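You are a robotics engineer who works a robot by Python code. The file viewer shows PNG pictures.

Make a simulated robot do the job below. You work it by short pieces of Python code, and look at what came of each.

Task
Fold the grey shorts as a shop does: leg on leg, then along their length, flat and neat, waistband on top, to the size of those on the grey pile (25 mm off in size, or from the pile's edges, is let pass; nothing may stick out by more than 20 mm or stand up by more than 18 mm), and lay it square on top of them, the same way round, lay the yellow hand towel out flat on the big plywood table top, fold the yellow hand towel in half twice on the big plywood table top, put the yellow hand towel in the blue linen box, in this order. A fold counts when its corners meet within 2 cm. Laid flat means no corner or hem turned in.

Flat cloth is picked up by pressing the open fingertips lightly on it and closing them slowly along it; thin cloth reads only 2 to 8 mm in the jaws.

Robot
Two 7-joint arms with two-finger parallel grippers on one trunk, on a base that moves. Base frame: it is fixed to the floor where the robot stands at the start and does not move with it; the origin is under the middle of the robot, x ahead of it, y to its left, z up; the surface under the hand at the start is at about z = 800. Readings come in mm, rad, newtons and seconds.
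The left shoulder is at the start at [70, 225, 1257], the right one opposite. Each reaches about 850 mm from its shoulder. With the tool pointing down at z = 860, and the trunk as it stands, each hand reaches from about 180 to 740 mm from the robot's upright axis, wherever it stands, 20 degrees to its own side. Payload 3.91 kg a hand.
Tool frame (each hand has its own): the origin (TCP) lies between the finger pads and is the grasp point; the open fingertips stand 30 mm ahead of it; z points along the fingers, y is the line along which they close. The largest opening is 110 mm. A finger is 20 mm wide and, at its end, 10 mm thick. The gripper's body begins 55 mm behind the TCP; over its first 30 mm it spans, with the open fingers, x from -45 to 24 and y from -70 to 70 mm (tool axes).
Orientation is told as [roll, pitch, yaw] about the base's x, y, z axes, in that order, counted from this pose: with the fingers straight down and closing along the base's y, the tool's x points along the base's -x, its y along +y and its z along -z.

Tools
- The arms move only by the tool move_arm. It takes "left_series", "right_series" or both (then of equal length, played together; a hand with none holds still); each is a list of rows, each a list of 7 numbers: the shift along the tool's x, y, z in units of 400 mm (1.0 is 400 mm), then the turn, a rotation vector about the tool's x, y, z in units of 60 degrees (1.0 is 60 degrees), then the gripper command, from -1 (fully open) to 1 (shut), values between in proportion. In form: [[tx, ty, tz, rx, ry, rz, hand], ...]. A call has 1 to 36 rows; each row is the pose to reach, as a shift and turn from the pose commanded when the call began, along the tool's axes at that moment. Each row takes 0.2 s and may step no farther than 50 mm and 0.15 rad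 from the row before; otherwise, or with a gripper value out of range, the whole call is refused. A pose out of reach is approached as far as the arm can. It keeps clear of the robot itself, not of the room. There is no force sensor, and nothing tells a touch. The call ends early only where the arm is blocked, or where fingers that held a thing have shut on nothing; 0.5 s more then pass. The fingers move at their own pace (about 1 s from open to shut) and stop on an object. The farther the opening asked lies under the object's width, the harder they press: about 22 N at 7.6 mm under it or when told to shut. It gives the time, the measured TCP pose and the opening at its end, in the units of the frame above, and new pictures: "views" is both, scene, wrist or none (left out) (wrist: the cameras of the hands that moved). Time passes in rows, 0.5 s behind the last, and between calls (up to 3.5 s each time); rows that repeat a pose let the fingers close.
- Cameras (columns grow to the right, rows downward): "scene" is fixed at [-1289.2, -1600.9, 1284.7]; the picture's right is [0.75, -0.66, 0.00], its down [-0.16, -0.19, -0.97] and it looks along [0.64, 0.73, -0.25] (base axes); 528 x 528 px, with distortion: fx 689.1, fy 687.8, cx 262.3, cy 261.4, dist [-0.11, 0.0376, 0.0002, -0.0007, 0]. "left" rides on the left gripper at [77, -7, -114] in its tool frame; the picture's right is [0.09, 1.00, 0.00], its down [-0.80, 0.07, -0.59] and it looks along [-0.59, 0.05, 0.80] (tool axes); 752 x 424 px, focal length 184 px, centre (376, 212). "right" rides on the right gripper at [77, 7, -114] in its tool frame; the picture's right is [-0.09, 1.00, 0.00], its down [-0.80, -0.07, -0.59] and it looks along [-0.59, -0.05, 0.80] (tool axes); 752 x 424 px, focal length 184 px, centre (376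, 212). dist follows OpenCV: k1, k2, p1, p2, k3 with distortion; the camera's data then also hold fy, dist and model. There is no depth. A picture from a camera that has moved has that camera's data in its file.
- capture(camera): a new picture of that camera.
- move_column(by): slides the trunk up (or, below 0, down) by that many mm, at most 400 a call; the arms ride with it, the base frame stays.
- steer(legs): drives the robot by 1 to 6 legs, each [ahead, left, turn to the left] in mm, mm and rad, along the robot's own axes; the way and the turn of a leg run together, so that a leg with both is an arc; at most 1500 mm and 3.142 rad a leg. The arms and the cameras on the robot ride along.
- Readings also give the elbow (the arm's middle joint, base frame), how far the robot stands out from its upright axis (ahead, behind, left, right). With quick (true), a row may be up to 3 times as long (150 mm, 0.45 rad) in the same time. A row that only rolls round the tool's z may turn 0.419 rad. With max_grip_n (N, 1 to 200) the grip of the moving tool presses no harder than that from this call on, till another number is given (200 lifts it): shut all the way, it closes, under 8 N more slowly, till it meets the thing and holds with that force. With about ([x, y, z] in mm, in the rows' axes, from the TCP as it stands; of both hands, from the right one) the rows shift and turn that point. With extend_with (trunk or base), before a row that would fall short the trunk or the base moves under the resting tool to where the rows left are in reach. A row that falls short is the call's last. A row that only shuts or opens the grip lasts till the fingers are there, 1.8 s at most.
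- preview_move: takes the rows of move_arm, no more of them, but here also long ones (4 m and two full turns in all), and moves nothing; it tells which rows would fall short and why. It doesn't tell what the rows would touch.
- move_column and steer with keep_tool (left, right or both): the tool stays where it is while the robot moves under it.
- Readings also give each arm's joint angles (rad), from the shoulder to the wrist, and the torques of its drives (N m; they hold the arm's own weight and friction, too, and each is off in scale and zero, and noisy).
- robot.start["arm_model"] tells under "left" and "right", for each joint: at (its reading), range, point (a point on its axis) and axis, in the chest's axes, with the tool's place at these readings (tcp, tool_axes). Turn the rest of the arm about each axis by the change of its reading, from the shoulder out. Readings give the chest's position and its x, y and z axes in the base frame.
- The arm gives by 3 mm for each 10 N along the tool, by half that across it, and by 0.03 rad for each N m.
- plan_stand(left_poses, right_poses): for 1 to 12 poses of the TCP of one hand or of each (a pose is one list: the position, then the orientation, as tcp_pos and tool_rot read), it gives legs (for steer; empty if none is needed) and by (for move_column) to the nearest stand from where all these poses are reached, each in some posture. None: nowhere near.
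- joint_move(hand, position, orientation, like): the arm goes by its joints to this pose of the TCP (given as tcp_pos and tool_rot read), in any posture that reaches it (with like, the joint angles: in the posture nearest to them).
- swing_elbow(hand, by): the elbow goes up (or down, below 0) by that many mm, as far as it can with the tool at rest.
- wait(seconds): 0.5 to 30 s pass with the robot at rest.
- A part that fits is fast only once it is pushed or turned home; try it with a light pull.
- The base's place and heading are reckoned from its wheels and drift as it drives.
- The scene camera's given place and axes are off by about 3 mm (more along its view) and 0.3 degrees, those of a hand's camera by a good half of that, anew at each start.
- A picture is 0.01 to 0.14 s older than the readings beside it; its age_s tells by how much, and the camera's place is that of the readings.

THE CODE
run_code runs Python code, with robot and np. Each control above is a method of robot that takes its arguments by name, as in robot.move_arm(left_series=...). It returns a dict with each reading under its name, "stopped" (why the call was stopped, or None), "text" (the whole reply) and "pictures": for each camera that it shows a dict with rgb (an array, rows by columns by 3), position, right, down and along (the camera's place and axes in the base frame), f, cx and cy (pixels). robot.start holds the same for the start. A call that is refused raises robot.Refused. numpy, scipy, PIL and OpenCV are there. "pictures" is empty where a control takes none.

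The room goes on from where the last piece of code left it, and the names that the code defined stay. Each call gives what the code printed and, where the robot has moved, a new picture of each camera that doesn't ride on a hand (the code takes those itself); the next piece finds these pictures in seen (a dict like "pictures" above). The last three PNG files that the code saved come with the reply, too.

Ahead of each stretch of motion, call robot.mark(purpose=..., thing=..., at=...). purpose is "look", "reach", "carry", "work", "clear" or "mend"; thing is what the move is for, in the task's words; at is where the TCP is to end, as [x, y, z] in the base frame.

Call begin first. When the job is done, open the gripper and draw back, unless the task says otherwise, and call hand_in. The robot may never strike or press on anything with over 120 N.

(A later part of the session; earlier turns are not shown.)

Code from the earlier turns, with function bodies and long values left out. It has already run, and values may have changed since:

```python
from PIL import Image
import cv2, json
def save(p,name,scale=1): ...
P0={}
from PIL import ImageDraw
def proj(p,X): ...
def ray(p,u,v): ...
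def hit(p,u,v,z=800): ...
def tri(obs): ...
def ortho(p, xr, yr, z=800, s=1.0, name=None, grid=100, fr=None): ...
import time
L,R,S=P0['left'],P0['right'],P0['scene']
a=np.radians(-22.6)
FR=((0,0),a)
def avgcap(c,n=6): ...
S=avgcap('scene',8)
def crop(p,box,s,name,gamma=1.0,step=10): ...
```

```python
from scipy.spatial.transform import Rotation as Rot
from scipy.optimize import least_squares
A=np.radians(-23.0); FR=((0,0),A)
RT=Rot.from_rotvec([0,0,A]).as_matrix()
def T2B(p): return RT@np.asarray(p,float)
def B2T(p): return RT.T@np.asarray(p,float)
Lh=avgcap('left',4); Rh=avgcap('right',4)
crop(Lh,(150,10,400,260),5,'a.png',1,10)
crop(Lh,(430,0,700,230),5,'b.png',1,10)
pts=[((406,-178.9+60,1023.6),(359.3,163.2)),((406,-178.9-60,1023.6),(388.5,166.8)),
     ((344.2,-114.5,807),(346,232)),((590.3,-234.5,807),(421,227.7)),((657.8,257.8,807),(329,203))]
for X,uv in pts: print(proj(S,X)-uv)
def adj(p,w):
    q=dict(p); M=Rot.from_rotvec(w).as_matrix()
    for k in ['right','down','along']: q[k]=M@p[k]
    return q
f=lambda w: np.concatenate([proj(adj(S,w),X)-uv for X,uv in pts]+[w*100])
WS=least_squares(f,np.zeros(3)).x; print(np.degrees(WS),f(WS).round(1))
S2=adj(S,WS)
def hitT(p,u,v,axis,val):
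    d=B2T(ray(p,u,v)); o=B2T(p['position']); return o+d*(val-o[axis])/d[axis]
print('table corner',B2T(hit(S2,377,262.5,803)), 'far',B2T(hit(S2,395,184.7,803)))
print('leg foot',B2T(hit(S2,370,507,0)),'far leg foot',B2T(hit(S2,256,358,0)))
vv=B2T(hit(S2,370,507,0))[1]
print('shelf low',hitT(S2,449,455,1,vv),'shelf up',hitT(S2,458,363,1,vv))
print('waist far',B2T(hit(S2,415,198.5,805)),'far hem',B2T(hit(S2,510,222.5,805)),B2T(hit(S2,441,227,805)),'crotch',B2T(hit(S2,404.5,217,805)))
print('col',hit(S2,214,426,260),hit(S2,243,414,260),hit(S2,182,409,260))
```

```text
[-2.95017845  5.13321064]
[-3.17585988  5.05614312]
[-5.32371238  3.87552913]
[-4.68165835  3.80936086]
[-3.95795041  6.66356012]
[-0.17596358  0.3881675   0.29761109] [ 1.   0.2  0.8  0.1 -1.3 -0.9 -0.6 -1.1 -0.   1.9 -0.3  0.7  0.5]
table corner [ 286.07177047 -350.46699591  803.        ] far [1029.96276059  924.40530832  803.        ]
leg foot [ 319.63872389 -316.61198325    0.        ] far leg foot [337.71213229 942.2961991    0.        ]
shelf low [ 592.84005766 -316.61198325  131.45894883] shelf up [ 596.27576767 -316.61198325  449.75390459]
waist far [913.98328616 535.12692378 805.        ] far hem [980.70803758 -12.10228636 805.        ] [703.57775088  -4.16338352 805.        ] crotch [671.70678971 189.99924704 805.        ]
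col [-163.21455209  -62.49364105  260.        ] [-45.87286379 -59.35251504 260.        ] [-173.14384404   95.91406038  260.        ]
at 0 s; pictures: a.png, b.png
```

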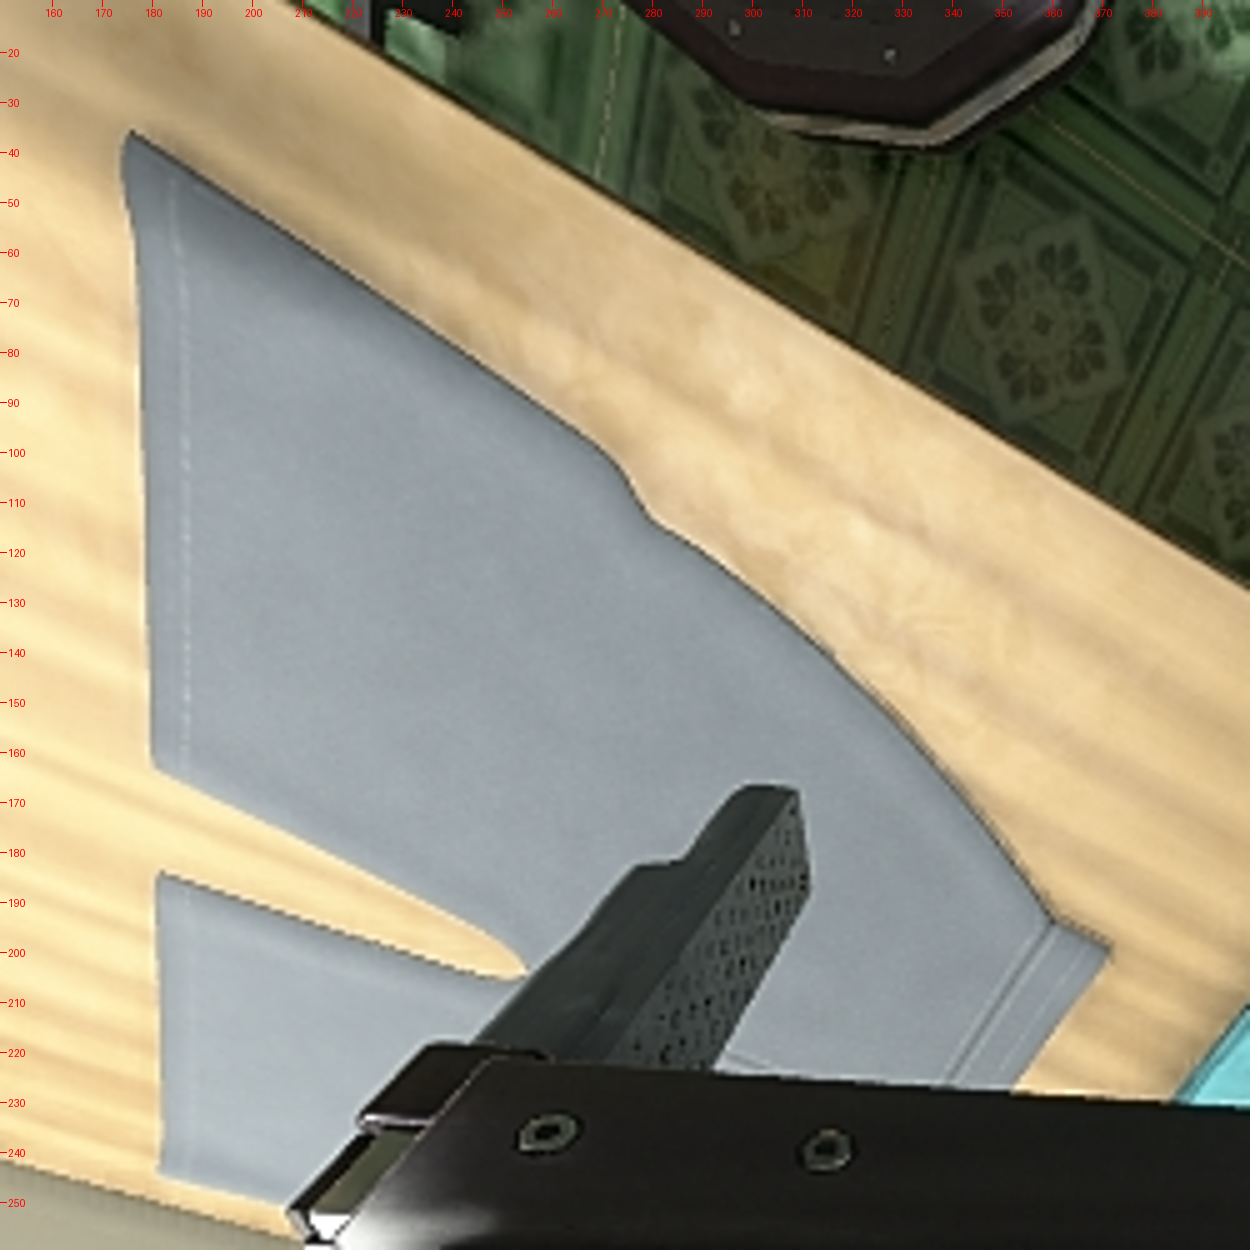

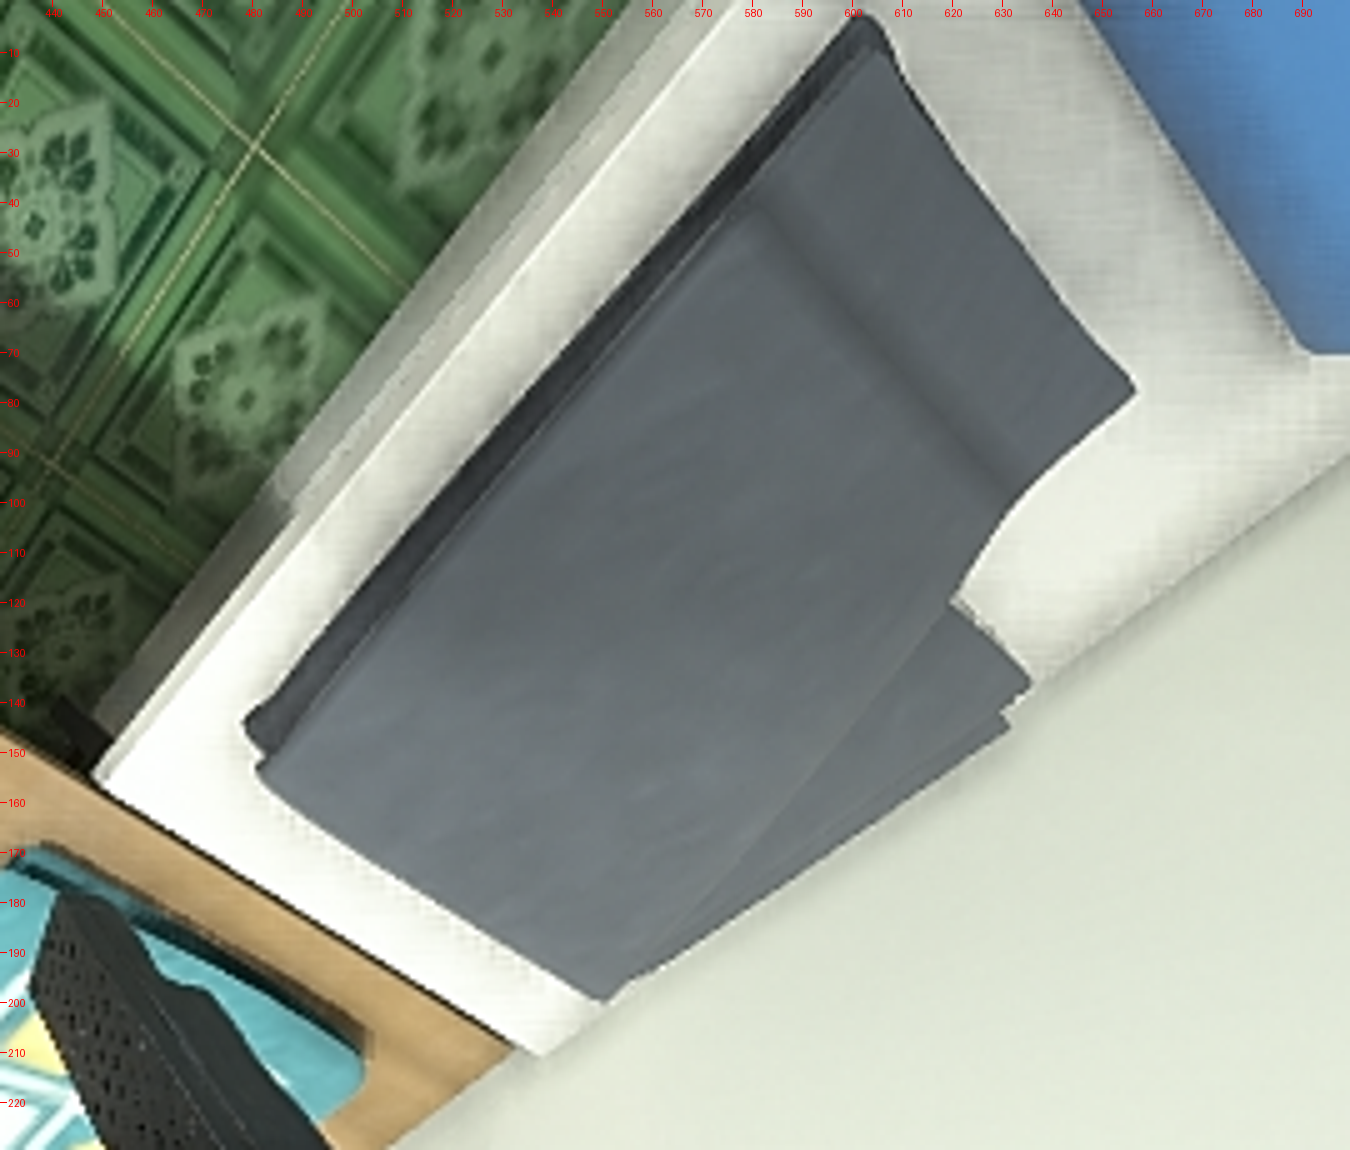

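```python
for n,l,s in [('pile top corner',(481.5,153),(255,195.5)),('lower corner',(478.5,144),(253,199.5)),('shelf',(450.5,154.5),(269,203.7)),('teal',(436,174),(286,193.5))]:
    X,e=tri([(Lh,*l),(S2,*s)]); print(n,B2T(X).round(1),e)
for z in (830,840,850,860):
    print(z,[B2T(hit(Lh,u,v,z)).round(0)[:2].tolist() for u,v in [(481.5,153),(550,199.7),(631.5,145),(635.5,136.5),(620,120),(656.5,77.5),(605,9)]])
print([B2T(hit(Lh,u,v,806)).round(0)[:2].tolist() for u,v in [(176,35.5),(180,163),(181.5,184),(181.5,244),(254.5,203.5),(372,198.5),(360,193),(295,220.5),(353,226.5)]])
AM=robot.start['arm_model']
def fk(h,q,full=False):
    m=AM[h]; Rm=np.eye(3); t=np.zeros(3); pts=[];axs=[]
    for i in range(7):
        p=np.array(m['point'][i]);a=np.array(m['axis'][i]);a=a/np.linalg.norm(a)
        pts.append(Rm@p+t);axs.append(Rm@a)
        Ri=Rot.from_rotvec(a*(q[i]-m['at'][i])).as_matrix()
        t=Rm@(p-Ri@p)+t; Rm=Rm@Ri
    tcp=Rm@np.array(m['tcp'])+t; Rt=Rm@np.array(m['tool_axes']).T
    return (tcp,Rt,pts,axs) if full else (tcp,Rt)
m=AM['left'];P=np.array(m['point']);Ax=np.array(m['axis'])
for i in range(6):
    n=np.cross(Ax[i],Ax[i+1]); print(i,np.linalg.norm(P[i+1]-P[i]).round(1),'offset',round((P[i+1]-P[i])@n/np.linalg.norm(n),1),'along',round((P[i+1]-P[i])@Ax[i],1),round((P[i+1]-P[i])@Ax[i+1],1))
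```

```text
pile top corner [252.5 656.9 831.8] [array([ 1.2, -0.7]), array([0.6, 0.1])]
lower corner [240.4 643.7 818. ] [array([ 1.4, -0.9]), array([0.8, 0.1])]
shelf [294.2 609.  804.2] [array([ 0.3, -0.2]), array([ 0.2, -0. ])]
teal [350.  586.5 845.8] [array([-2.4,  1.8]), array([-1.8,  0.1])]
830 [[255.0, 657.0], [260.0, 923.0], [81.0, 945.0], [68.0, 930.0], [67.0, 861.0], [-3.0, 837.0], [-5.0, 653.0]]
840 [[255.0, 650.0], [259.0, 911.0], [85.0, 931.0], [72.0, 917.0], [71.0, 850.0], [3.0, 826.0], [1.0, 646.0]]
850 [[255.0, 644.0], [259.0, 898.0], [88.0, 918.0], [76.0, 904.0], [75.0, 838.0], [9.0, 815.0], [7.0, 639.0]]
860 [[254.0, 637.0], [259.0, 885.0], [92.0, 904.0], [80.0, 891.0], [79.0, 827.0], [14.0, 804.0], [13.0, 633.0]]
[[360.0, 26.0], [638.0, 11.0], [707.0, 10.0], [985.0, -10.0], [681.0, 195.0], [501.0, 495.0], [501.0, 456.0], [690.0, 317.0], [626.0, 489.0]]
0 70.0 offset -0.0 along -70.0 0.0
1 90.0 offset -0.0 along -0.0 -90.0
2 210.9 offset 20.0 along -210.0 0.0
3 285.7 offset -285.0 along 0.1 -20.0
4 75.0 offset 75.0 along 0.0 -0.1
5 55.0 offset 0.0 along 0.1 -55.0
at 0 s; pictures: none, as the robot has not moved
```

```python
R0=np.diag([-1.,1,-1])
def rpy2R(rpy): return Rot.from_euler('xyz',rpy).as_matrix()@R0
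def R2rpy(M): return Rot.from_matrix(M@R0.T).as_euler('xyz')
def Rz(d): return Rot.from_rotvec([0,0,np.radians(d)]).as_matrix()
def Ry(d): return Rot.from_rotvec([0,np.radians(d),0]).as_matrix()
def Rx(d): return Rot.from_rotvec([np.radians(d),0,0]).as_matrix()
def tool(yaw=0,fwd=0,side=0):
    # orientation in table frame. fwd>0: fingers point toward tool's forward; side>0: fingers point to its left
    return Rz(yaw)@Rx(side)@Ry(-fwd)@R0
def ik(h,p,M,q0,it=60):
    q=np.array(q0,float); rg=np.array(AM[h]['range']); mid=rg.mean(1); half=(rg[:,1]-rg[:,0])/2
    for k in range(it):
        t,Rt,P,Ax=fk(h,q,True)
        e=np.concatenate([(p-t)/300,Rot.from_matrix(M@Rt.T).as_rotvec()])
        J=np.array([np.concatenate([np.cross(Ax[i],t-P[i])/300,Ax[i]]) for i in range(7)]).T
        Ji=J.T@np.linalg.inv(J@J.T+1e-3*np.eye(6))
        x=(q-mid)/half; g=-0.3*x**7
        dq=Ji@e+((np.eye(7)-np.linalg.pinv(J)@J)@g if k<it-10 else 0)
        dq*=min(1,0.3/max(1e-9,np.abs(dq).max())); q=np.clip(q+dq,rg[:,0],rg[:,1])
    t,Rt=fk(h,q)
    return q,np.linalg.norm(p-t),np.linalg.norm(Rot.from_matrix(M@Rt.T).as_rotvec()),np.min(np.minimum(q-rg[:,0],rg[:,1]-q))
def test(h,stand,cz,poses,q0=None):
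    q=AM[h]['at'] if q0 is None else q0; out=[]
    Rb=Rz(stand[2])
    for p,M in poses:
        pc=Rb.T@(np.array(p)-[stand[0],stand[1],cz])-[5,0,0]
        q,ep,er,mg=ik(h,pc,Rb.T@M,q); out.append(f'{ep:.0f}/{mg:.2f}')
    return ' '.join(out),q.round(2)
for bu in (200,240,280):
  for cz in (1200,1257,1320):
    for f0,f1 in ((30,15),(20,20)):
        def path(u0,u1,v):
            return [(np.array([(u0+u1)/2-(u1-u0)/2*np.cos(t),v,805+(u1-u0)/2*np.sin(t)])-30*tool(0,f0+(f1-f0)*t/np.pi)[:,2],tool(0,f0+(f1-f0)*t/np.pi)) for t in np.linspace(0,np.pi,5)]
        print(bu,cz,f0,f1,'R',test('right',(bu,260,0),cz,path(375,975,50))[0],' L',test('left',(bu,260,0),cz,path(515,875,460))[0])
```

```text
200 1200 30 15 R 62/0.00 268/0.00 0/0.09 0/0.20 105/0.00  L 33/0.00 38/0.00 0/0.19 7/0.00 172/0.00
200 1200 20 20 R 71/0.00 182/0.00 0/0.21 59/0.00 276/0.00  L 4/0.00 11/0.00 0/0.21 4/0.00 158/0.00
200 1257 30 15 R 88/0.00 261/0.00 0/0.12 0/0.23 126/0.00  L 106/0.00 5/0.00 0/0.20 41/0.00 225/0.00
200 1257 20 20 R 142/0.00 147/0.00 0/0.12 0/0.24 110/0.00  L 66/0.00 0/0.02 0/0.19 37/0.00 215/0.00
200 1320 30 15 R 178/0.00 142/0.00 0/0.16 0/0.27 128/0.00  L 199/0.00 2/0.00 0/0.09 98/0.00 291/0.00
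200 1320 20 20 R 254/0.00 117/0.00 0/0.16 0/0.28 112/0.00  L 159/0.00 0/0.01 0/0.08 95/0.00 284/0.00
240 1200 30 15 R 43/0.00 269/0.00 0/0.14 20/0.00 240/0.00  L 82/0.00 91/0.00 0/0.11 0/0.04 128/0.00
240 1200 20 20 R 97/0.00 270/0.00 0/0.17 14/0.00 225/0.00  L 47/0.00 65/0.00 0/0.13 0/0.05 115/0.00
240 1257 30 15 R 64/0.00 316/0.00 0/0.10 0/0.23 41/0.00  L 135/0.00 52/0.00 0/0.13 1/0.00 185/0.00
240 1257 20 20 R 99/0.00 316/0.00 0/0.10 0/0.23 0/0.22  L 86/0.00 33/0.00 0/0.14 0/0.00 176/0.00
240 1320 30 15 R 151/0.00 329/0.00 0/0.11 46/0.00 348/0.00  L 228/0.00 7/0.00 0/0.12 60/0.00 255/0.00
240 1320 20 20 R 198/0.00 256/0.00 0/0.13 0/0.27 82/0.00  L 176/0.00 1/0.00 0/0.12 57/0.00 249/0.00
280 1200 30 15 R 25/0.00 229/0.00 112/0.00 0/0.03 191/0.00  L 123/0.00 156/0.00 0/0.03 0/0.11 88/0.00
280 1200 20 20 R 68/0.00 231/0.00 0/0.09 0/0.04 175/0.00  L 156/0.00 123/0.00 0/0.05 0/0.12 76/0.00
280 1257 30 15 R 55/0.00 266/0.00 302/0.00 589/0.00 593/0.00  L 153/0.00 108/0.00 0/0.05 0/0.05 149/0.00
280 1257 20 20 R 70/0.00 275/0.00 302/0.00 587/0.00 560/0.00  L 122/0.00 81/0.00 0/0.07 0/0.05 142/0.00
280 1320 30 15 R 133/0.00 282/0.00 0/0.01 0/0.00 307/0.00  L 236/0.00 56/0.00 0/0.11 26/0.00 223/0.00
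280 1320 20 20 R 168/0.00 321/0.00 0/0.04 0/0.01 299/0.00  L 204/0.00 30/0.00 0/0.11 24/0.00 219/0.00
at 0 s; pictures: none, as the robot has not moved
```

```python
def _rot(a,th):
    K=np.array([[0,-a[2],a[1]],[a[2],0,-a[0]],[-a[1],a[0],0]]); return np.eye(3)+np.sin(th)*K+(1-np.cos(th))*K@K
_M={h:(np.array(AM[h]['point']),np.array(AM[h]['axis'])/np.linalg.norm(AM[h]['axis'],axis=1)[:,None],np.array(AM[h]['at']),np.array(AM[h]['tcp']),Rot.from_matrix(np.array(AM[h]['tool_axes']).T).as_matrix(),np.array(AM[h]['range'])) for h in AM}
def fk(h,q,full=False):
    P,Ax,at,tcp,TA,rg=_M[h]; Rm=np.eye(3); t=np.zeros(3); pts=[];axs=[]
    for i in range(7):
        pts.append(Rm@P[i]+t);axs.append(Rm@Ax[i]); Ri=_rot(Ax[i],q[i]-at[i])
        t=Rm@(P[i]-Ri@P[i])+t; Rm=Rm@Ri
    return (Rm@tcp+t,Rm@TA,np.array(pts),np.array(axs)) if full else (Rm@tcp+t,Rm@TA)
def ik(h,p,M,q0,it=40,mg=0.03):
    rg=_M[h][5]; lo,hi=rg[:,0]+mg,rg[:,1]-mg; q=np.clip(np.array(q0,float),lo,hi)
    for k in range(it):
        t,Rt,P,Ax=fk(h,q,True); D=M@Rt.T
        e=np.concatenate([(p-t)/300,Rot.from_matrix(D).as_rotvec()])
        if np.abs(e).max()<1e-3: break
        J=np.concatenate([np.cross(Ax,t-P).T/300,Ax.T]); w=np.ones(7)
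        for _ in range(3):
            Jw=J*w; dq=w*(Jw.T@np.linalg.solve(Jw@Jw.T+2e-3*np.eye(6),e))
            b=((q<=lo+1e-6)&(dq<0))|((q>=hi-1e-6)&(dq>0))
            if not b.any(): break
            w[b]=0
        dq*=min(1,0.35/max(1e-9,np.abs(dq).max())); q=np.clip(q+dq,lo,hi)
    return q,np.linalg.norm(e)*300
rng=np.random.default_rng(0)
mir={'left':[AM['left']['at'],AM['right']['at']],'right':[AM['right']['at'],AM['left']['at']]}
def feas(h,p,M,n=5):
    rg=_M[h][5]; best=1e9
    for q0 in [AM[h]['at']]+[rng.uniform(rg[:,0],rg[:,1]) for _ in range(n)]:
        q,e=ik(h,p,M,q0); best=min(best,e)
        if e<1.5: return True
    return False
t0=time.time()
for dz in (-420,-340):
  for f in (0,15,35):
    print('dz',dz,'fwd',f)
    for y in (-350,-220,-80):
        print(y,''.join('#' if feas('right',np.array([x,y,dz]),tool(0,f),3) else '.' for x in range(100,851,50)))
print(time.time()-t0)
```

```text
dz -420 fwd 0
-350 ############....
-220 .###########....
-80 ###########.....
dz -420 fwd 15
-350 #############...
-220 ...##########...
-80 #############...
dz -420 fwd 35
-350 ##############..
-220 ##############..
-80 ##############..
dz -340 fwd 0
-350 ...#########....
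-220 ....#########...
-80 ..#.#.######....
dz -340 fwd 15
-350 ...##########...
-220 ....##########..
-80 .....########...
dz -340 fwd 35
-350 ....##########..
-220 .....##########.
-80 ...###.#######..
3.6992955207824707
at 0 s; pictures: none, as the robot has not moved
```

```python
from scipy.spatial.transform import Slerp
from scipy.interpolate import PchipInterpolator
ST=dict(robot.start); HANDS=('left','right')
def meas(h): return B2T(ST[h+'_tcp_pos']), RT.T@rpy2R(ST[h+'_tool_rot'])
CMD={h:[meas(h)[0],RT.T@R0,110.] for h in HANDS}
def ang(M1,M2): return np.linalg.norm(Rot.from_matrix(M1.T@M2).as_rotvec())
def show(r=None):
    b=ST['robot x, y, heading']; print('t',ST['clock'],'stopped:',ST['stopped'],'| base T',B2T([b[0],b[1],0])[:2].round(1),round(np.degrees(b[2]-A),1),'chest z',ST['chest position'][2])
    for h in HANDS:
        p,M=meas(h); print(' ',h,p.round(1),'err',(p-CMD[h][0]).round(1),np.degrees(Rot.from_matrix(M@CMD[h][1].T).as_rotvec()).round(1),'open',ST[h+'_opening'],'q',np.round(ST[h+'_joint angles'],2),'elb',B2T(ST[h+'_elbow']).round(0))
def upd(r):
    for k,v in r.items():
        if k!='pictures': ST[k]=v
def sync(hs=HANDS):
    for h in hs: CMD[h][0],CMD[h][1]=meas(h)
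def mark(purpose,thing,pT): robot.mark(purpose=purpose,thing=thing,at=[float(x) for x in T2B(pT).round(0)])
def baseT():
    b=ST['robot x, y, heading']; return B2T([b[0],b[1],0])[:2],b[2]-A
def drive(goals,keep=None):
    p,a=baseT(); legs=[]
    for u,v,hd in goals:
        d=Rz(-np.degrees(a))[:2,:2]@(np.array([u,v])-p); da=np.radians(hd)-a
        if abs(da)>1e-3:   # way and turn run together: an arc
            s,c=np.sin(da)/da,(1-np.cos(da))/da; d=np.linalg.solve(np.array([[s,-c],[c,s]]),d)
        legs.append([float(d[0]),float(d[1]),float(da)]); p,a=np.array([u,v],float),np.radians(hd)
    old={h:meas(h) for h in HANDS}
    r=robot.steer(legs=legs,**({'keep_tool':keep} if keep else {})); upd(r)
    for h in HANDS:   # carry the offset between command and reading along
        p0,M0=old[h]; p1,M1=meas(h); D=M1@M0.T
        CMD[h][0]=p1+D@(CMD[h][0]-p0); CMD[h][1]=D@CMD[h][1]
    print(legs); show(); return r
def cap(c):
    p=robot.capture(camera=c)['pictures'][c]
    return adj(p,WS) if c=='scene' else p
mark('reach','grey shorts',[466,71,1054])
r=drive([(60,250,0)])
print(r['text'])
L1,R1=cap('left'),cap('right')
ortho(L1,(250,1100),(-200,800),z=805,s=1.2,name='a.png',fr=FR)
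ortho(R1,(250,1100),(-400,600),z=805,s=1.2,name='b.png',fr=FR)
```

```text
[[108.816485586267, 240.84805683626726, -0.4014257279586958]]
t 2.5 stopped: None | base T [ 66.7 267.5] -0.1 chest z 1256.8
  left [ 508.7  519.  1145.3] err [0. 0. 0.] [-0.  0. -0.] open 110.0 q [-0.49  2.42  0.67  1.96 -1.25  0.66  2.56] elb [ 257.  679. 1456.]
  right [ 470.1   86.  1053.5] err [0. 0. 0.] [-0.1  0.1  0.1] open 110.0 q [ 2.1   0.81 -1.97  2.12 -1.38  0.3   2.84] elb [ 328. -165. 1362.]
clock: 2.5
left_tcp_pos: [671.1, 279.0, 1145.3]
left_tool_rot: [0.0, 0.002, -0.402]
left_opening: 110.0
left_joint angles: [-0.487, 2.417, 0.674, 1.958, -1.248, 0.658, 2.557]
left_joint torques: [11.58, 3.24, 6.3, -3.85, -0.24, 0.06, 0.04]
left_elbow: [502.0, 525.0, 1456.0]
right_tcp_pos: [466.3, -104.5, 1053.5]
right_tool_rot: [-0.002, 0.004, -0.4]
right_opening: 110.0
right_joint angles: [2.101, 0.808, -1.967, 2.122, -1.384, 0.302, 2.841]
right_joint torques: [12.89, -1.8, 7.76, -1.62, -0.04, 0.19, 0.01]
right_elbow: [238.0, -280.0, 1362.0]
trunk travel left (down, up): [-752.0, 188.0]
robot x, y, heading: [165.9, 220.2, -0.403]
stands out: [500.0, 260.0, 500.0, 500.0]
chest position: [167.0, 217.2, 1256.8]
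chest axes: [[0.9206, -0.3906, -0.0039], [0.3906, 0.9206, -0.0004], [0.0038, -0.0011, 1.0]]
at 2 s; pictures: scene, a.png, b.png
```

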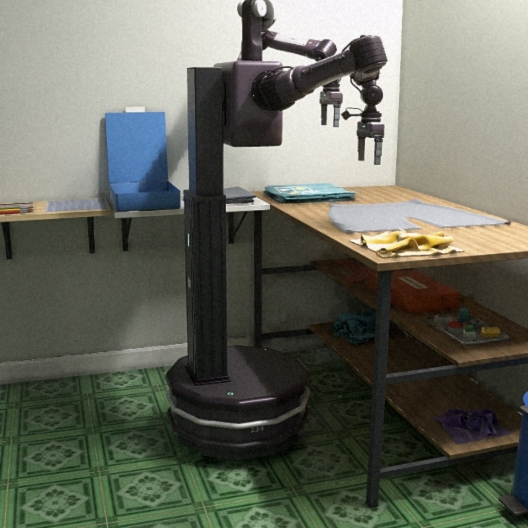

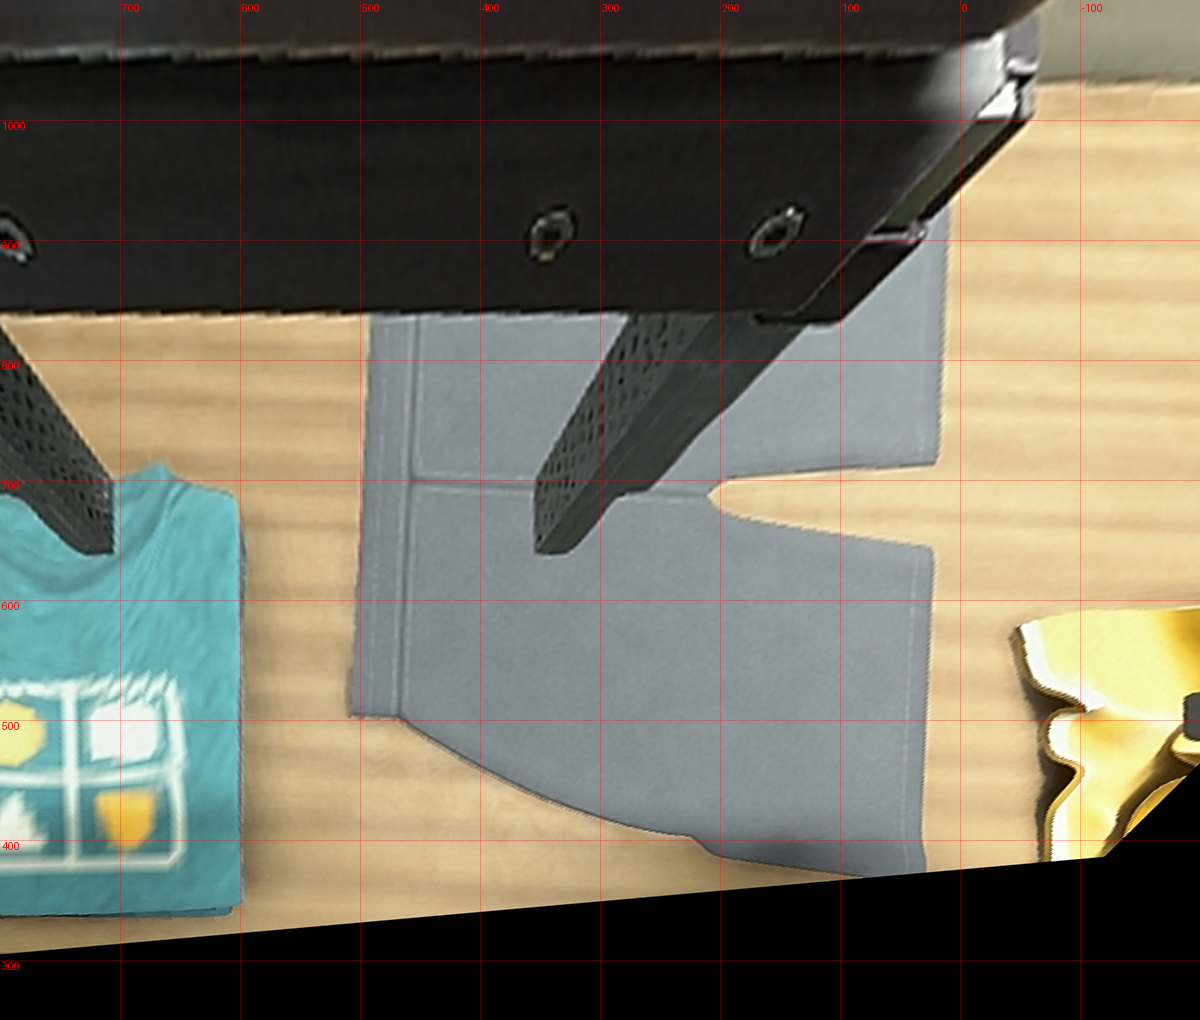

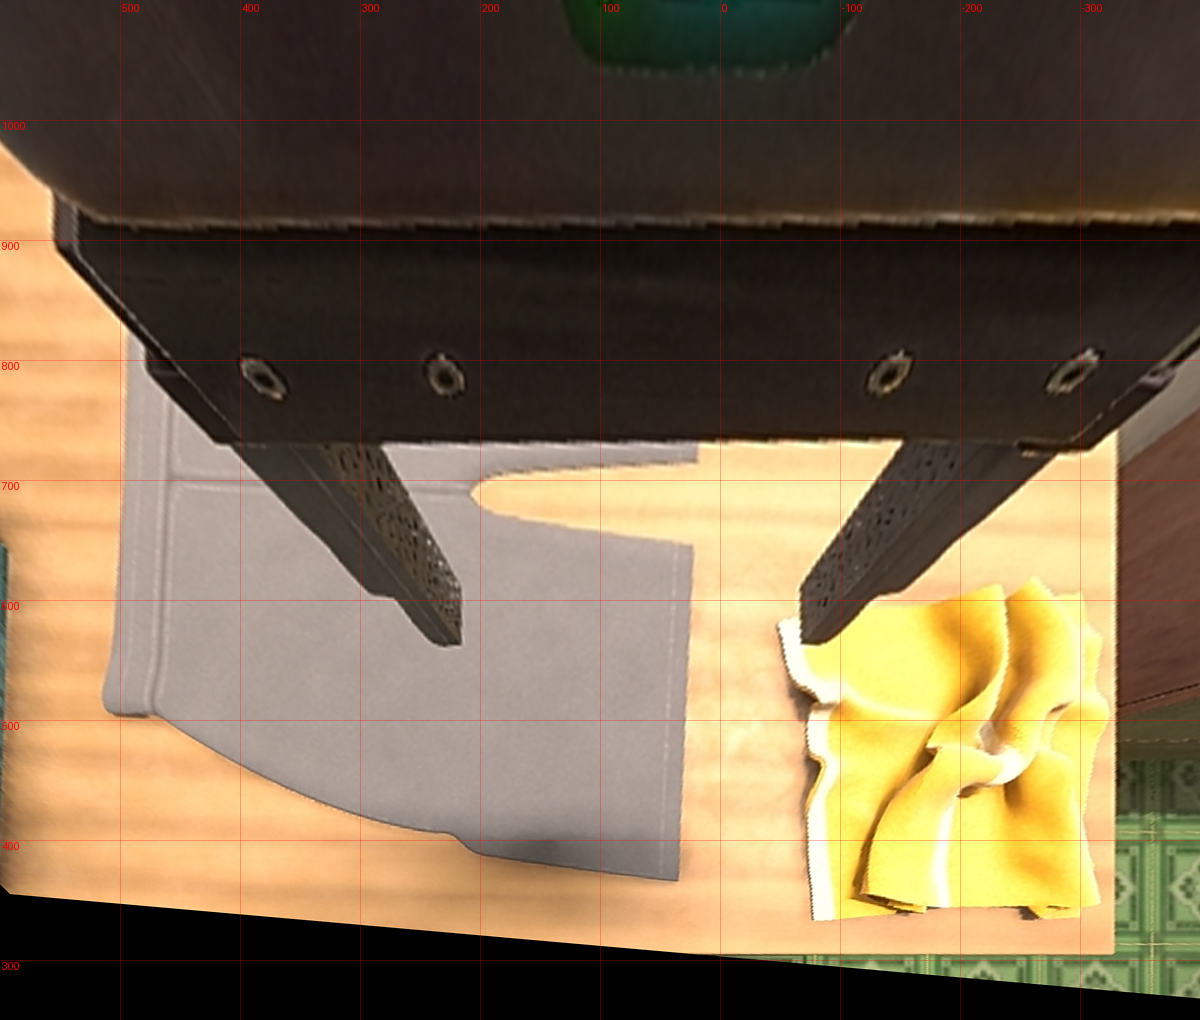

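```python
def og(p,ur,vr,z,s=2):
    im=np.array(ortho(p,ur,vr,z=z,s=s,grid=0,fr=FR)).astype(np.float32); return im
def feat(im):
    g=(im[...,0]-im[...,2])/(im.sum(2)+30); g=cv2.GaussianBlur(g,(0,0),2); 
    m=np.hypot(cv2.Sobel(g,cv2.CV_32F,1,0),cv2.Sobel(g,cv2.CV_32F,0,1)); return m
def shift(a,b):
    m=20; r=cv2.matchTemplate(a,b[m:-m,m:-m],cv2.TM_CCOEFF_NORMED); y,x=np.unravel_index(r.argmax(),r.shape); return (-(y-m)/2,-(x-m)/2,round(float(r.max()),2))
for name,ur,vr in [('inner hem',(610,735),(-10,120)),('crotch',(655,725),(150,235)),('edge',(410,500),(300,440)),('notch',(378,440),(170,260))]:
    print(name,[(z,shift(feat(og(L1,ur,vr,z)),feat(og(R1,ur,vr,z)))) for z in (800,804,808)])
ortho(R1,(330,560),(0,560),z=805,s=2.5,name='a.png',fr=FR,grid=20)
ortho(L1,(330,860),(300,560),z=805,s=2.5,name='b.png',fr=FR,grid=20)
```

```text
inner hem [(800, (np.float64(-4.0), np.float64(-6.0), 0.82)), (804, (np.float64(-3.0), np.float64(-2.0), 0.83)), (808, (np.float64(-2.0), np.float64(2.0), 0.78))]
crotch [(800, (np.float64(-4.0), np.float64(-4.0), 0.87)), (804, (np.float64(-3.0), np.float64(0.0), 0.88)), (808, (np.float64(-2.0), np.float64(4.0), 0.88))]
edge [(800, (np.float64(-3.0), np.float64(-7.5), 0.96)), (804, (np.float64(-2.5), np.float64(-3.0), 0.96)), (808, (np.float64(-2.0), np.float64(1.5), 0.96))]
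notch [(800, (np.float64(-2.5), np.float64(-5.0), 0.98)), (804, (np.float64(-2.0), np.float64(-1.0), 0.98)), (808, (np.float64(-1.5), np.float64(3.5), 0.98))]
at 2 s; pictures: a.png, b.png
```

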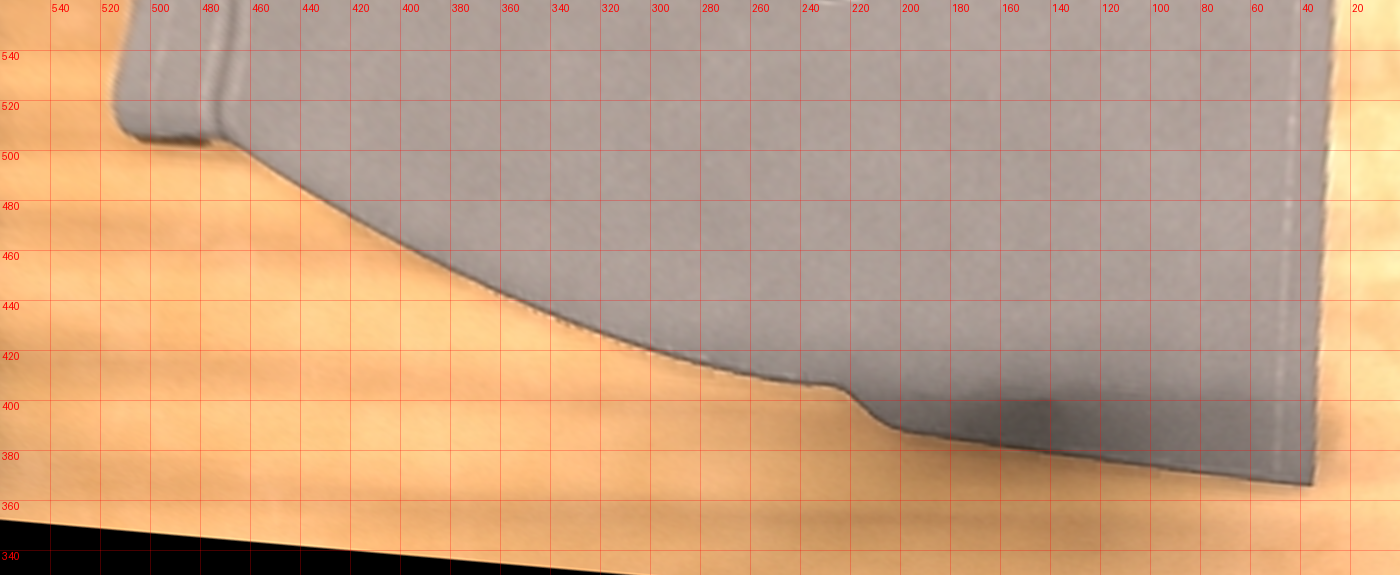

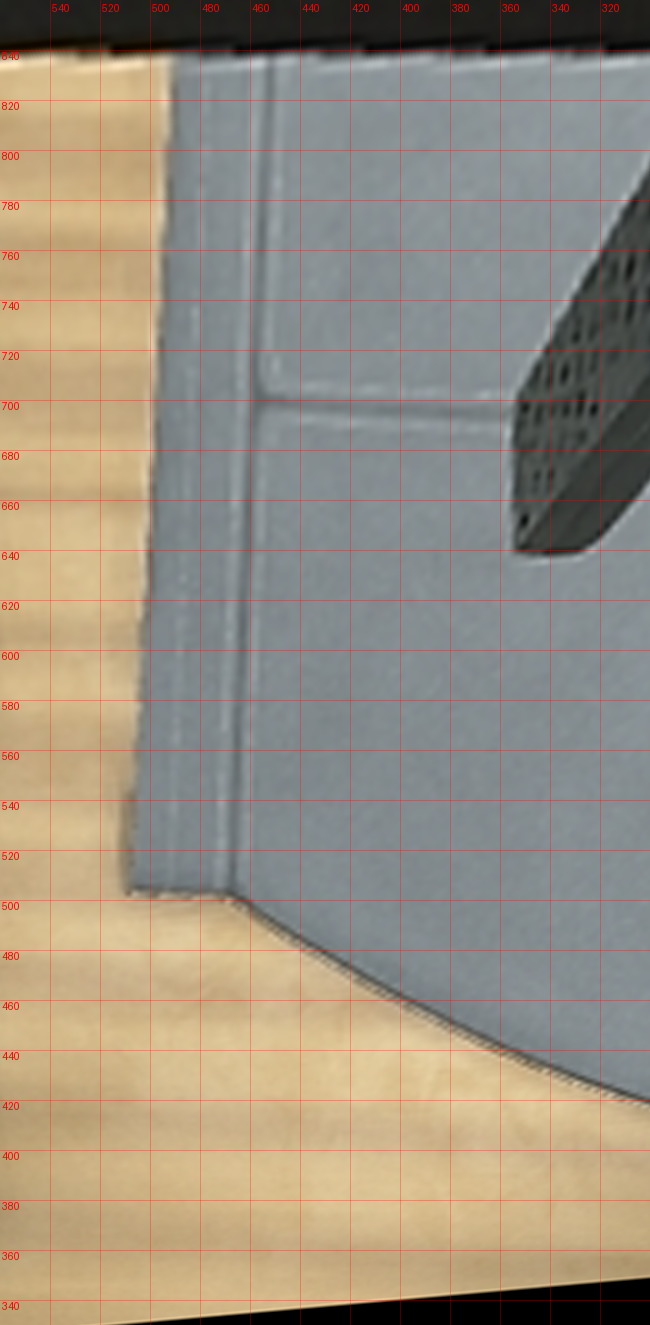

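```python
def torows(h,seq):
    p0,M0,_=CMD[h]; out=[]
    for p,M,o in seq:
        out.append([*map(float,M0.T@(np.array(p)-p0)/400),*map(float,Rot.from_matrix(M0.T@M).as_rotvec()/np.radians(60)),float(np.clip(1-2*o/110,-1,1))])
    return out
LOG=[]
def play(seqs,quiet=False,**kw):
    n=len(next(iter(seqs.values()))); r=None
    for i in range(0,n,36):
        r=robot.move_arm(**{h+'_series':torows(h,s[i:i+36]) for h,s in seqs.items()},**kw); upd(r); LOG.append(r['text'])
        bad=False
        for h,s in seqs.items():
            p,M,o=s[i:i+36][-1]; CMD[h]=[np.array(p,float),M,o]
            if np.linalg.norm(meas(h)[0]-CMD[h][0])>12 or ang(meas(h)[1],M)>0.06: bad=True
        if r['stopped'] or bad:
            print('!! STOP',r['text']); show()
            for h in seqs:
                if np.linalg.norm(meas(h)[0]-CMD[h][0])>4 or ang(meas(h)[1],CMD[h][1])>0.03: sync([h])
            raise RuntimeError('move stopped')
    if not quiet: show()
    return r
def preview(seqs):
    k=int(np.ceil(len(next(iter(seqs.values())))/36))
    r=robot.preview_move(**{h+'_series':torows(h,s[::-1][::k][::-1]) for h,s in seqs.items()}); print('preview:',r['text'][:900]); return r
def plan(wps,step=35,rstep=0.12,n=None,ease=True,start=None,times=None):
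    # wps: hand -> list of (pos,R,opening), same count for both hands; smooth curve through them
    K=len(next(iter(wps.values()))); full={h:[tuple((start or CMD)[h])]+list(w) for h,w in wps.items()}
    seg=np.array([max(max(np.linalg.norm(np.array(f[i+1][0])-f[i][0])/step,ang(f[i][1],f[i+1][1])/rstep) for f in full.values()) for i in range(K)]) if times is None else np.array(times,float)
    seg=np.maximum(seg,0.3); T=np.concatenate([[0],np.cumsum(seg)])
    N=n or int(np.ceil(T[-1]*(1.2 if ease else 1)))
    while True:
        s=np.arange(1,N+1)/N
        if ease: s=s-0.55*np.sin(2*np.pi*s)/(2*np.pi)*0.6
        t=np.clip(s*T[-1],0,T[-1]); out={}; ok=True
        for h,f in full.items():
            P=PchipInterpolator(T,np.array([x[0] for x in f],float))(t); Ms=Slerp(T,Rot.from_matrix([x[1] for x in f]))(t).as_matrix(); O=np.interp(t,T,[x[2] for x in f])
            out[h]=list(zip(P,Ms,O)); q=[f[0]]+out[h]
            ok&=all(np.linalg.norm(q[i+1][0]-q[i][0])<49 and ang(q[i][1],q[i+1][1])<0.147 for i in range(N))
        if ok: return out
        N+=1
def last(seqs): return {h:s[-1] for h,s in seqs.items()}
def cat(*ss): return {h:sum([list(s[h]) for s in ss],[]) for h in ss[0]}
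def tcp(tip,M):
    # TCP such that the lowest fingertip edge (mid between the fingers) is at tip
    x=M[:,0]; e=10*x*(-np.sign(x[2])) if abs(x[2])>0.05 else 0*x
    return np.array(tip,float)-30*M[:,2]-e
MP=tool(-3,18)
tipR=np.array([380,65,805.]); tipL=np.array([512,478,805.])
mark('reach','grey shorts',tcp(tipR,MP))
sq=plan({'left':[(tcp(tipL+[0,0,45],MP),MP,42)],'right':[(tcp(tipR+[0,0,45],MP),MP,42)]},step=42)
preview(sq); print(len(sq['left']))
```

```text
preview: every row is in reach
8
at 2 s; pictures: scene
```

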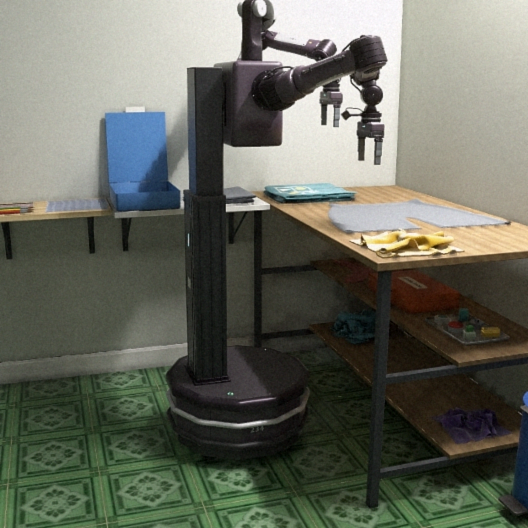

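```python
play(sq)
L2,R2=cap('left'),cap('right')
save(L2,'a.png',2); save(R2,'b.png',2)
a=ortho(L2,(420,640),(380,600),z=805,s=3,fr=FR,grid=20); b=ortho(R2,(300,520),(-20,200),z=805,s=3,fr=FR,grid=20)
def side(ims,name):
    W=sum(i.width for i in ims)+8*(len(ims)-1);H=max(i.height for i in ims); o=Image.new('RGB',(W,H)); x=0
    for i in ims: o.paste(i,(x,0)); x+=i.width+8
    o.save(name)
side([a,b],'c.png')
```

```text
t 5.1 stopped: None | base T [ 66.7 267.5] -0.1 chest z 1256.7
  left [512.  477.6 881.6] err [-0.3 -0.4 -0. ] [-0.  -0.1 -0.1] open 41.6 q [-1.16  2.44  0.58  2.06 -0.66 -0.31  2.68] elb [ 357.  675. 1337.]
  right [379.3  64.  882. ] err [-1.  -1.   0.4] [-0.3  0.1  0.2] open 42.0 q [ 1.5   1.03 -2.08  2.41 -1.11 -0.75  2.87] elb [ 301. -209. 1235.]
at 5 s; pictures: scene, a.png, b.png, c.png
```

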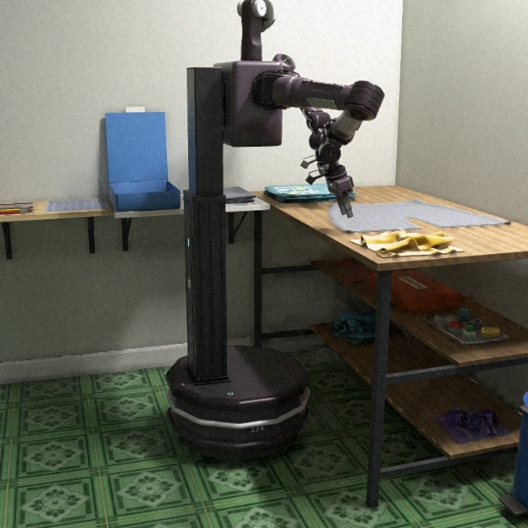

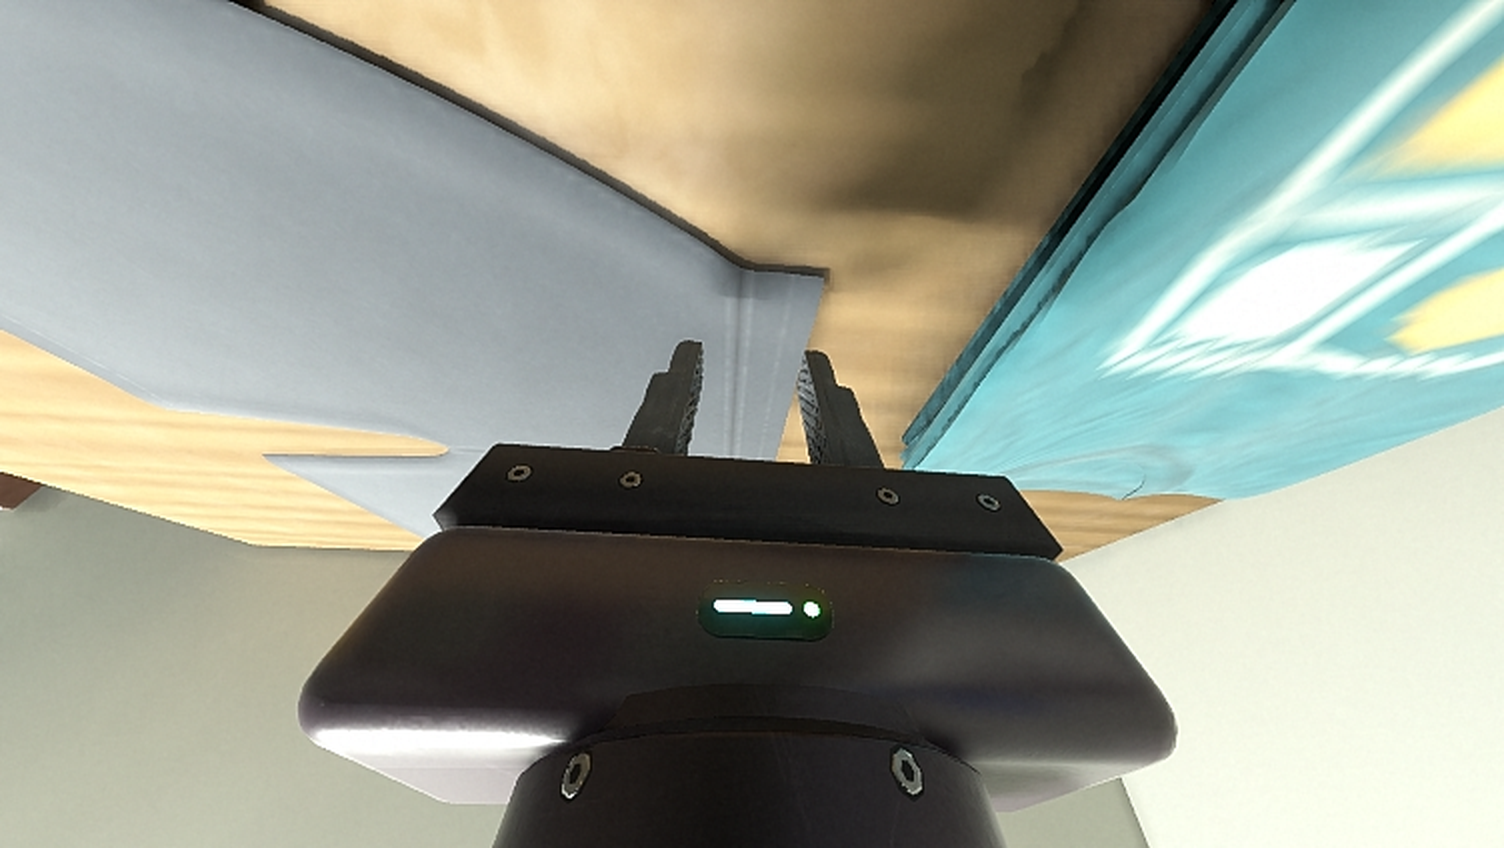

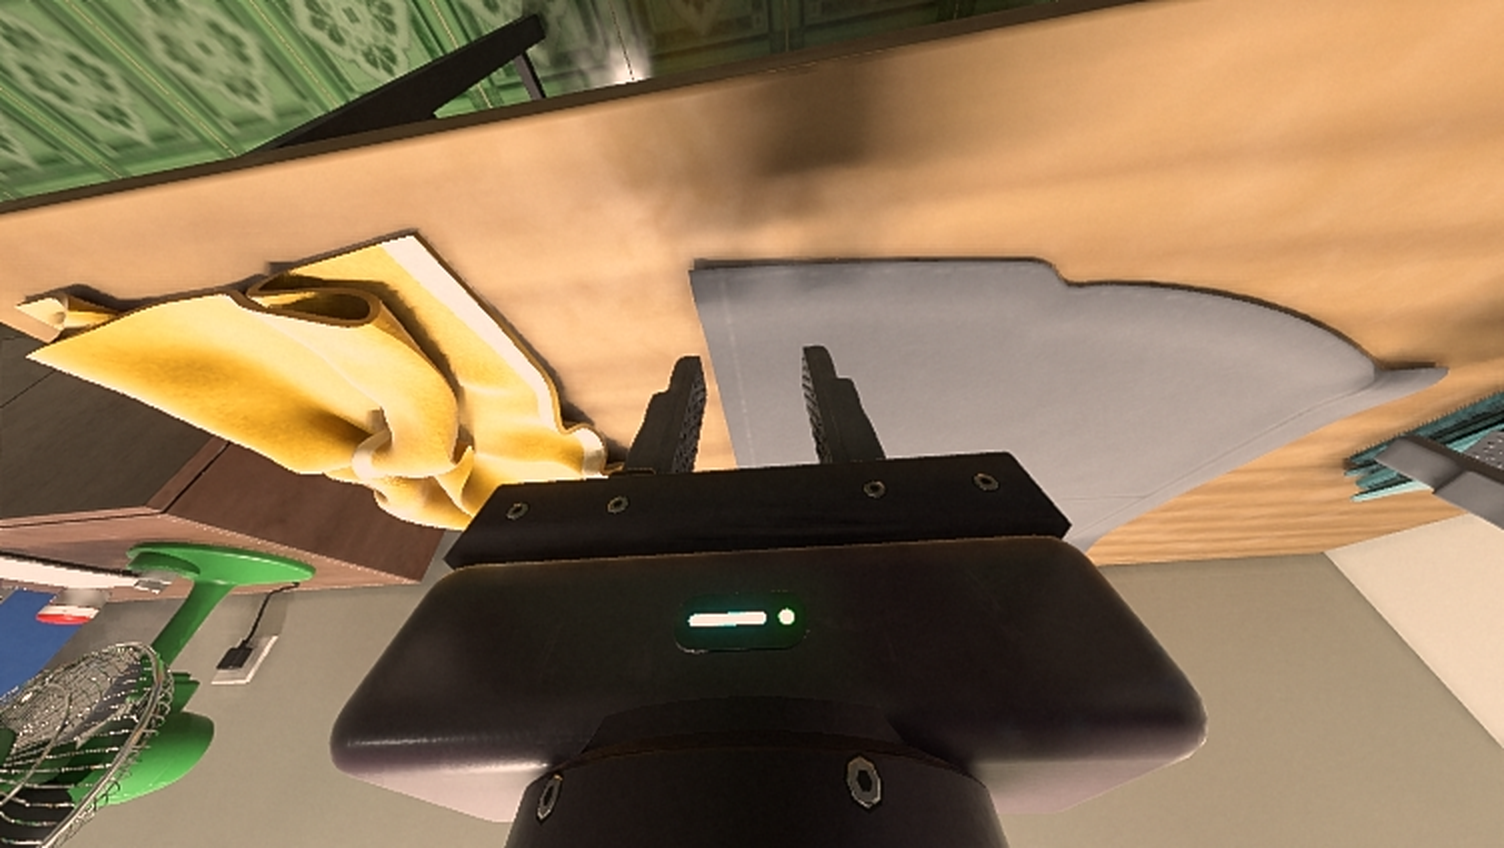

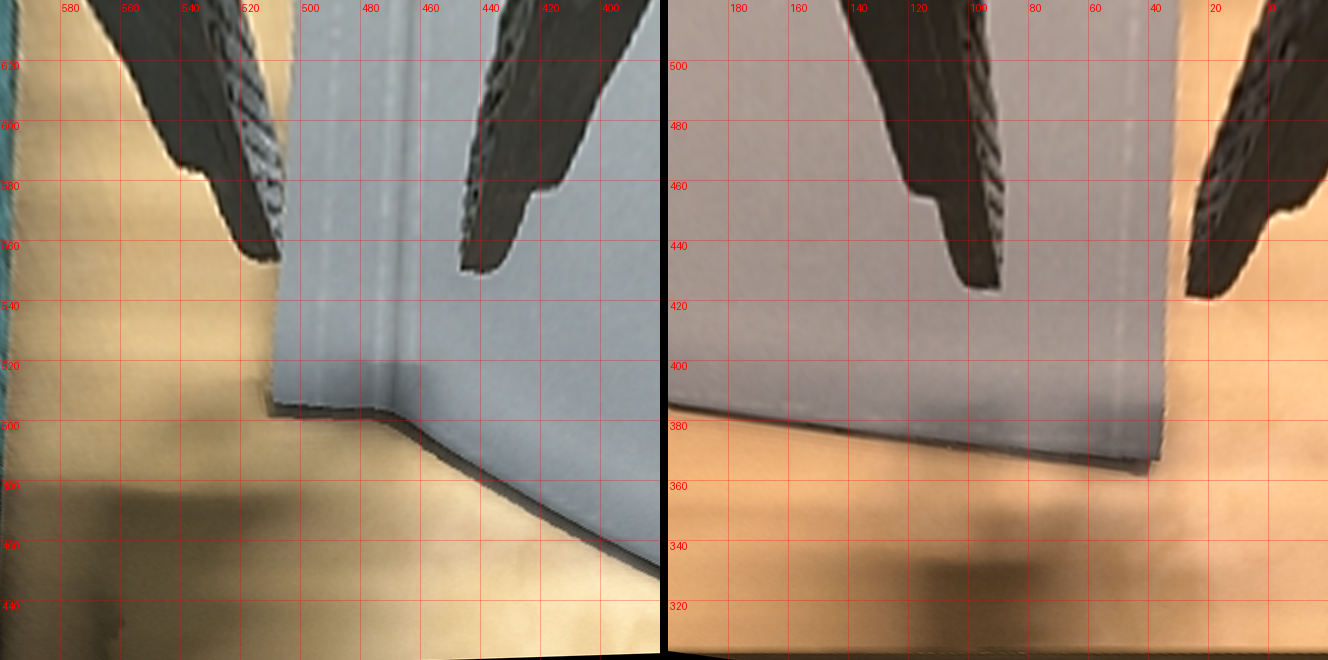

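```python
C0=np.array([679.5,22,0]); th=np.radians(2.84); ES=np.array([np.sin(th),np.cos(th),0]); EW=np.array([np.cos(th),-np.sin(th),0]); EZ=np.array([0,0,1.])
def sw(p): d=np.array(p)-C0; return d@ES,d@EW
gR=np.array([380,85,805.]); gL=np.array([512,458,805.]); print(sw(gR),sw(gL))
def arcpt(g,deg,k=0.96,du=0,f=18):
    s,w=sw(g); t=np.radians(deg); M=tool(-3,f)
    return (tcp(C0+s*ES+w*np.cos(t)*EW+EZ*(805+k*abs(w)*np.sin(t))-[du,0,0],M),M,0)
w={h:[arcpt(g,d) for d in (0,25,50,72)]+[arcpt(g,d,du=200) for d in (130,155,180)] for h,g in (('left',gL),('right',gR))}
preview(plan(w,step=48))
print(robot.preview_move(left_series=torows('left',[arcpt(gL,180,du=200)]))['text'])
# the later mountain pinch, far hand and near hand
for u in (900,945):
    M=tool(-3,18); print(u,robot.preview_move(left_series=torows('left',[(tcp([u-200,225,810],M),M,40)]))['text'])
```

```text
(np.float64(48.083279502634305), np.float64(-302.2536157472257)) (np.float64(427.16536871021185), np.float64(-188.8967913297332))
preview: left hand would fall short: row 1, 2, 3, 4, 16, 17, 18, 19, 20, 21, 22, 23 (row 1: joint 1, 2 at its end (1 is at the shoulder); short by 12.0 mm and 0.0 rad; another posture of the arm reaches the last pose; with extend_with the robot looks for a place from which the rows are in reach)
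right hand would fall short: row 6, 7, 8 (row 6: joint 5, 7 at its end (1 is at the shoulder); short by 22.0 mm and 0.0 rad; another posture of the arm reaches the last pose; with extend_with the robot looks for a place from which the rows are in reach)
left hand would fall short: row 1 (row 1: joint 1, 2 at its end (1 is at the shoulder); short by 155.0 mm and 0.0 rad; another posture of the arm reaches the last pose; with extend_with the robot looks for a place from which the rows are in reach)
900 left hand would fall short: row 1 (row 1: joint 1, 2 at its end (1 is at the shoulder); short by 294.0 mm and 0.0 rad; another posture of the arm reaches the last pose; with extend_with the robot looks for a place from which the rows are in reach)
945 left hand would fall short: row 1 (row 1: joint 1, 2 at its end (1 is at the shoulder); short by 321.0 mm and 0.0 rad; another posture of the arm reaches the last pose; with extend_with the robot looks for a place from which the rows are in reach)
at 5 s; pictures: scene
```

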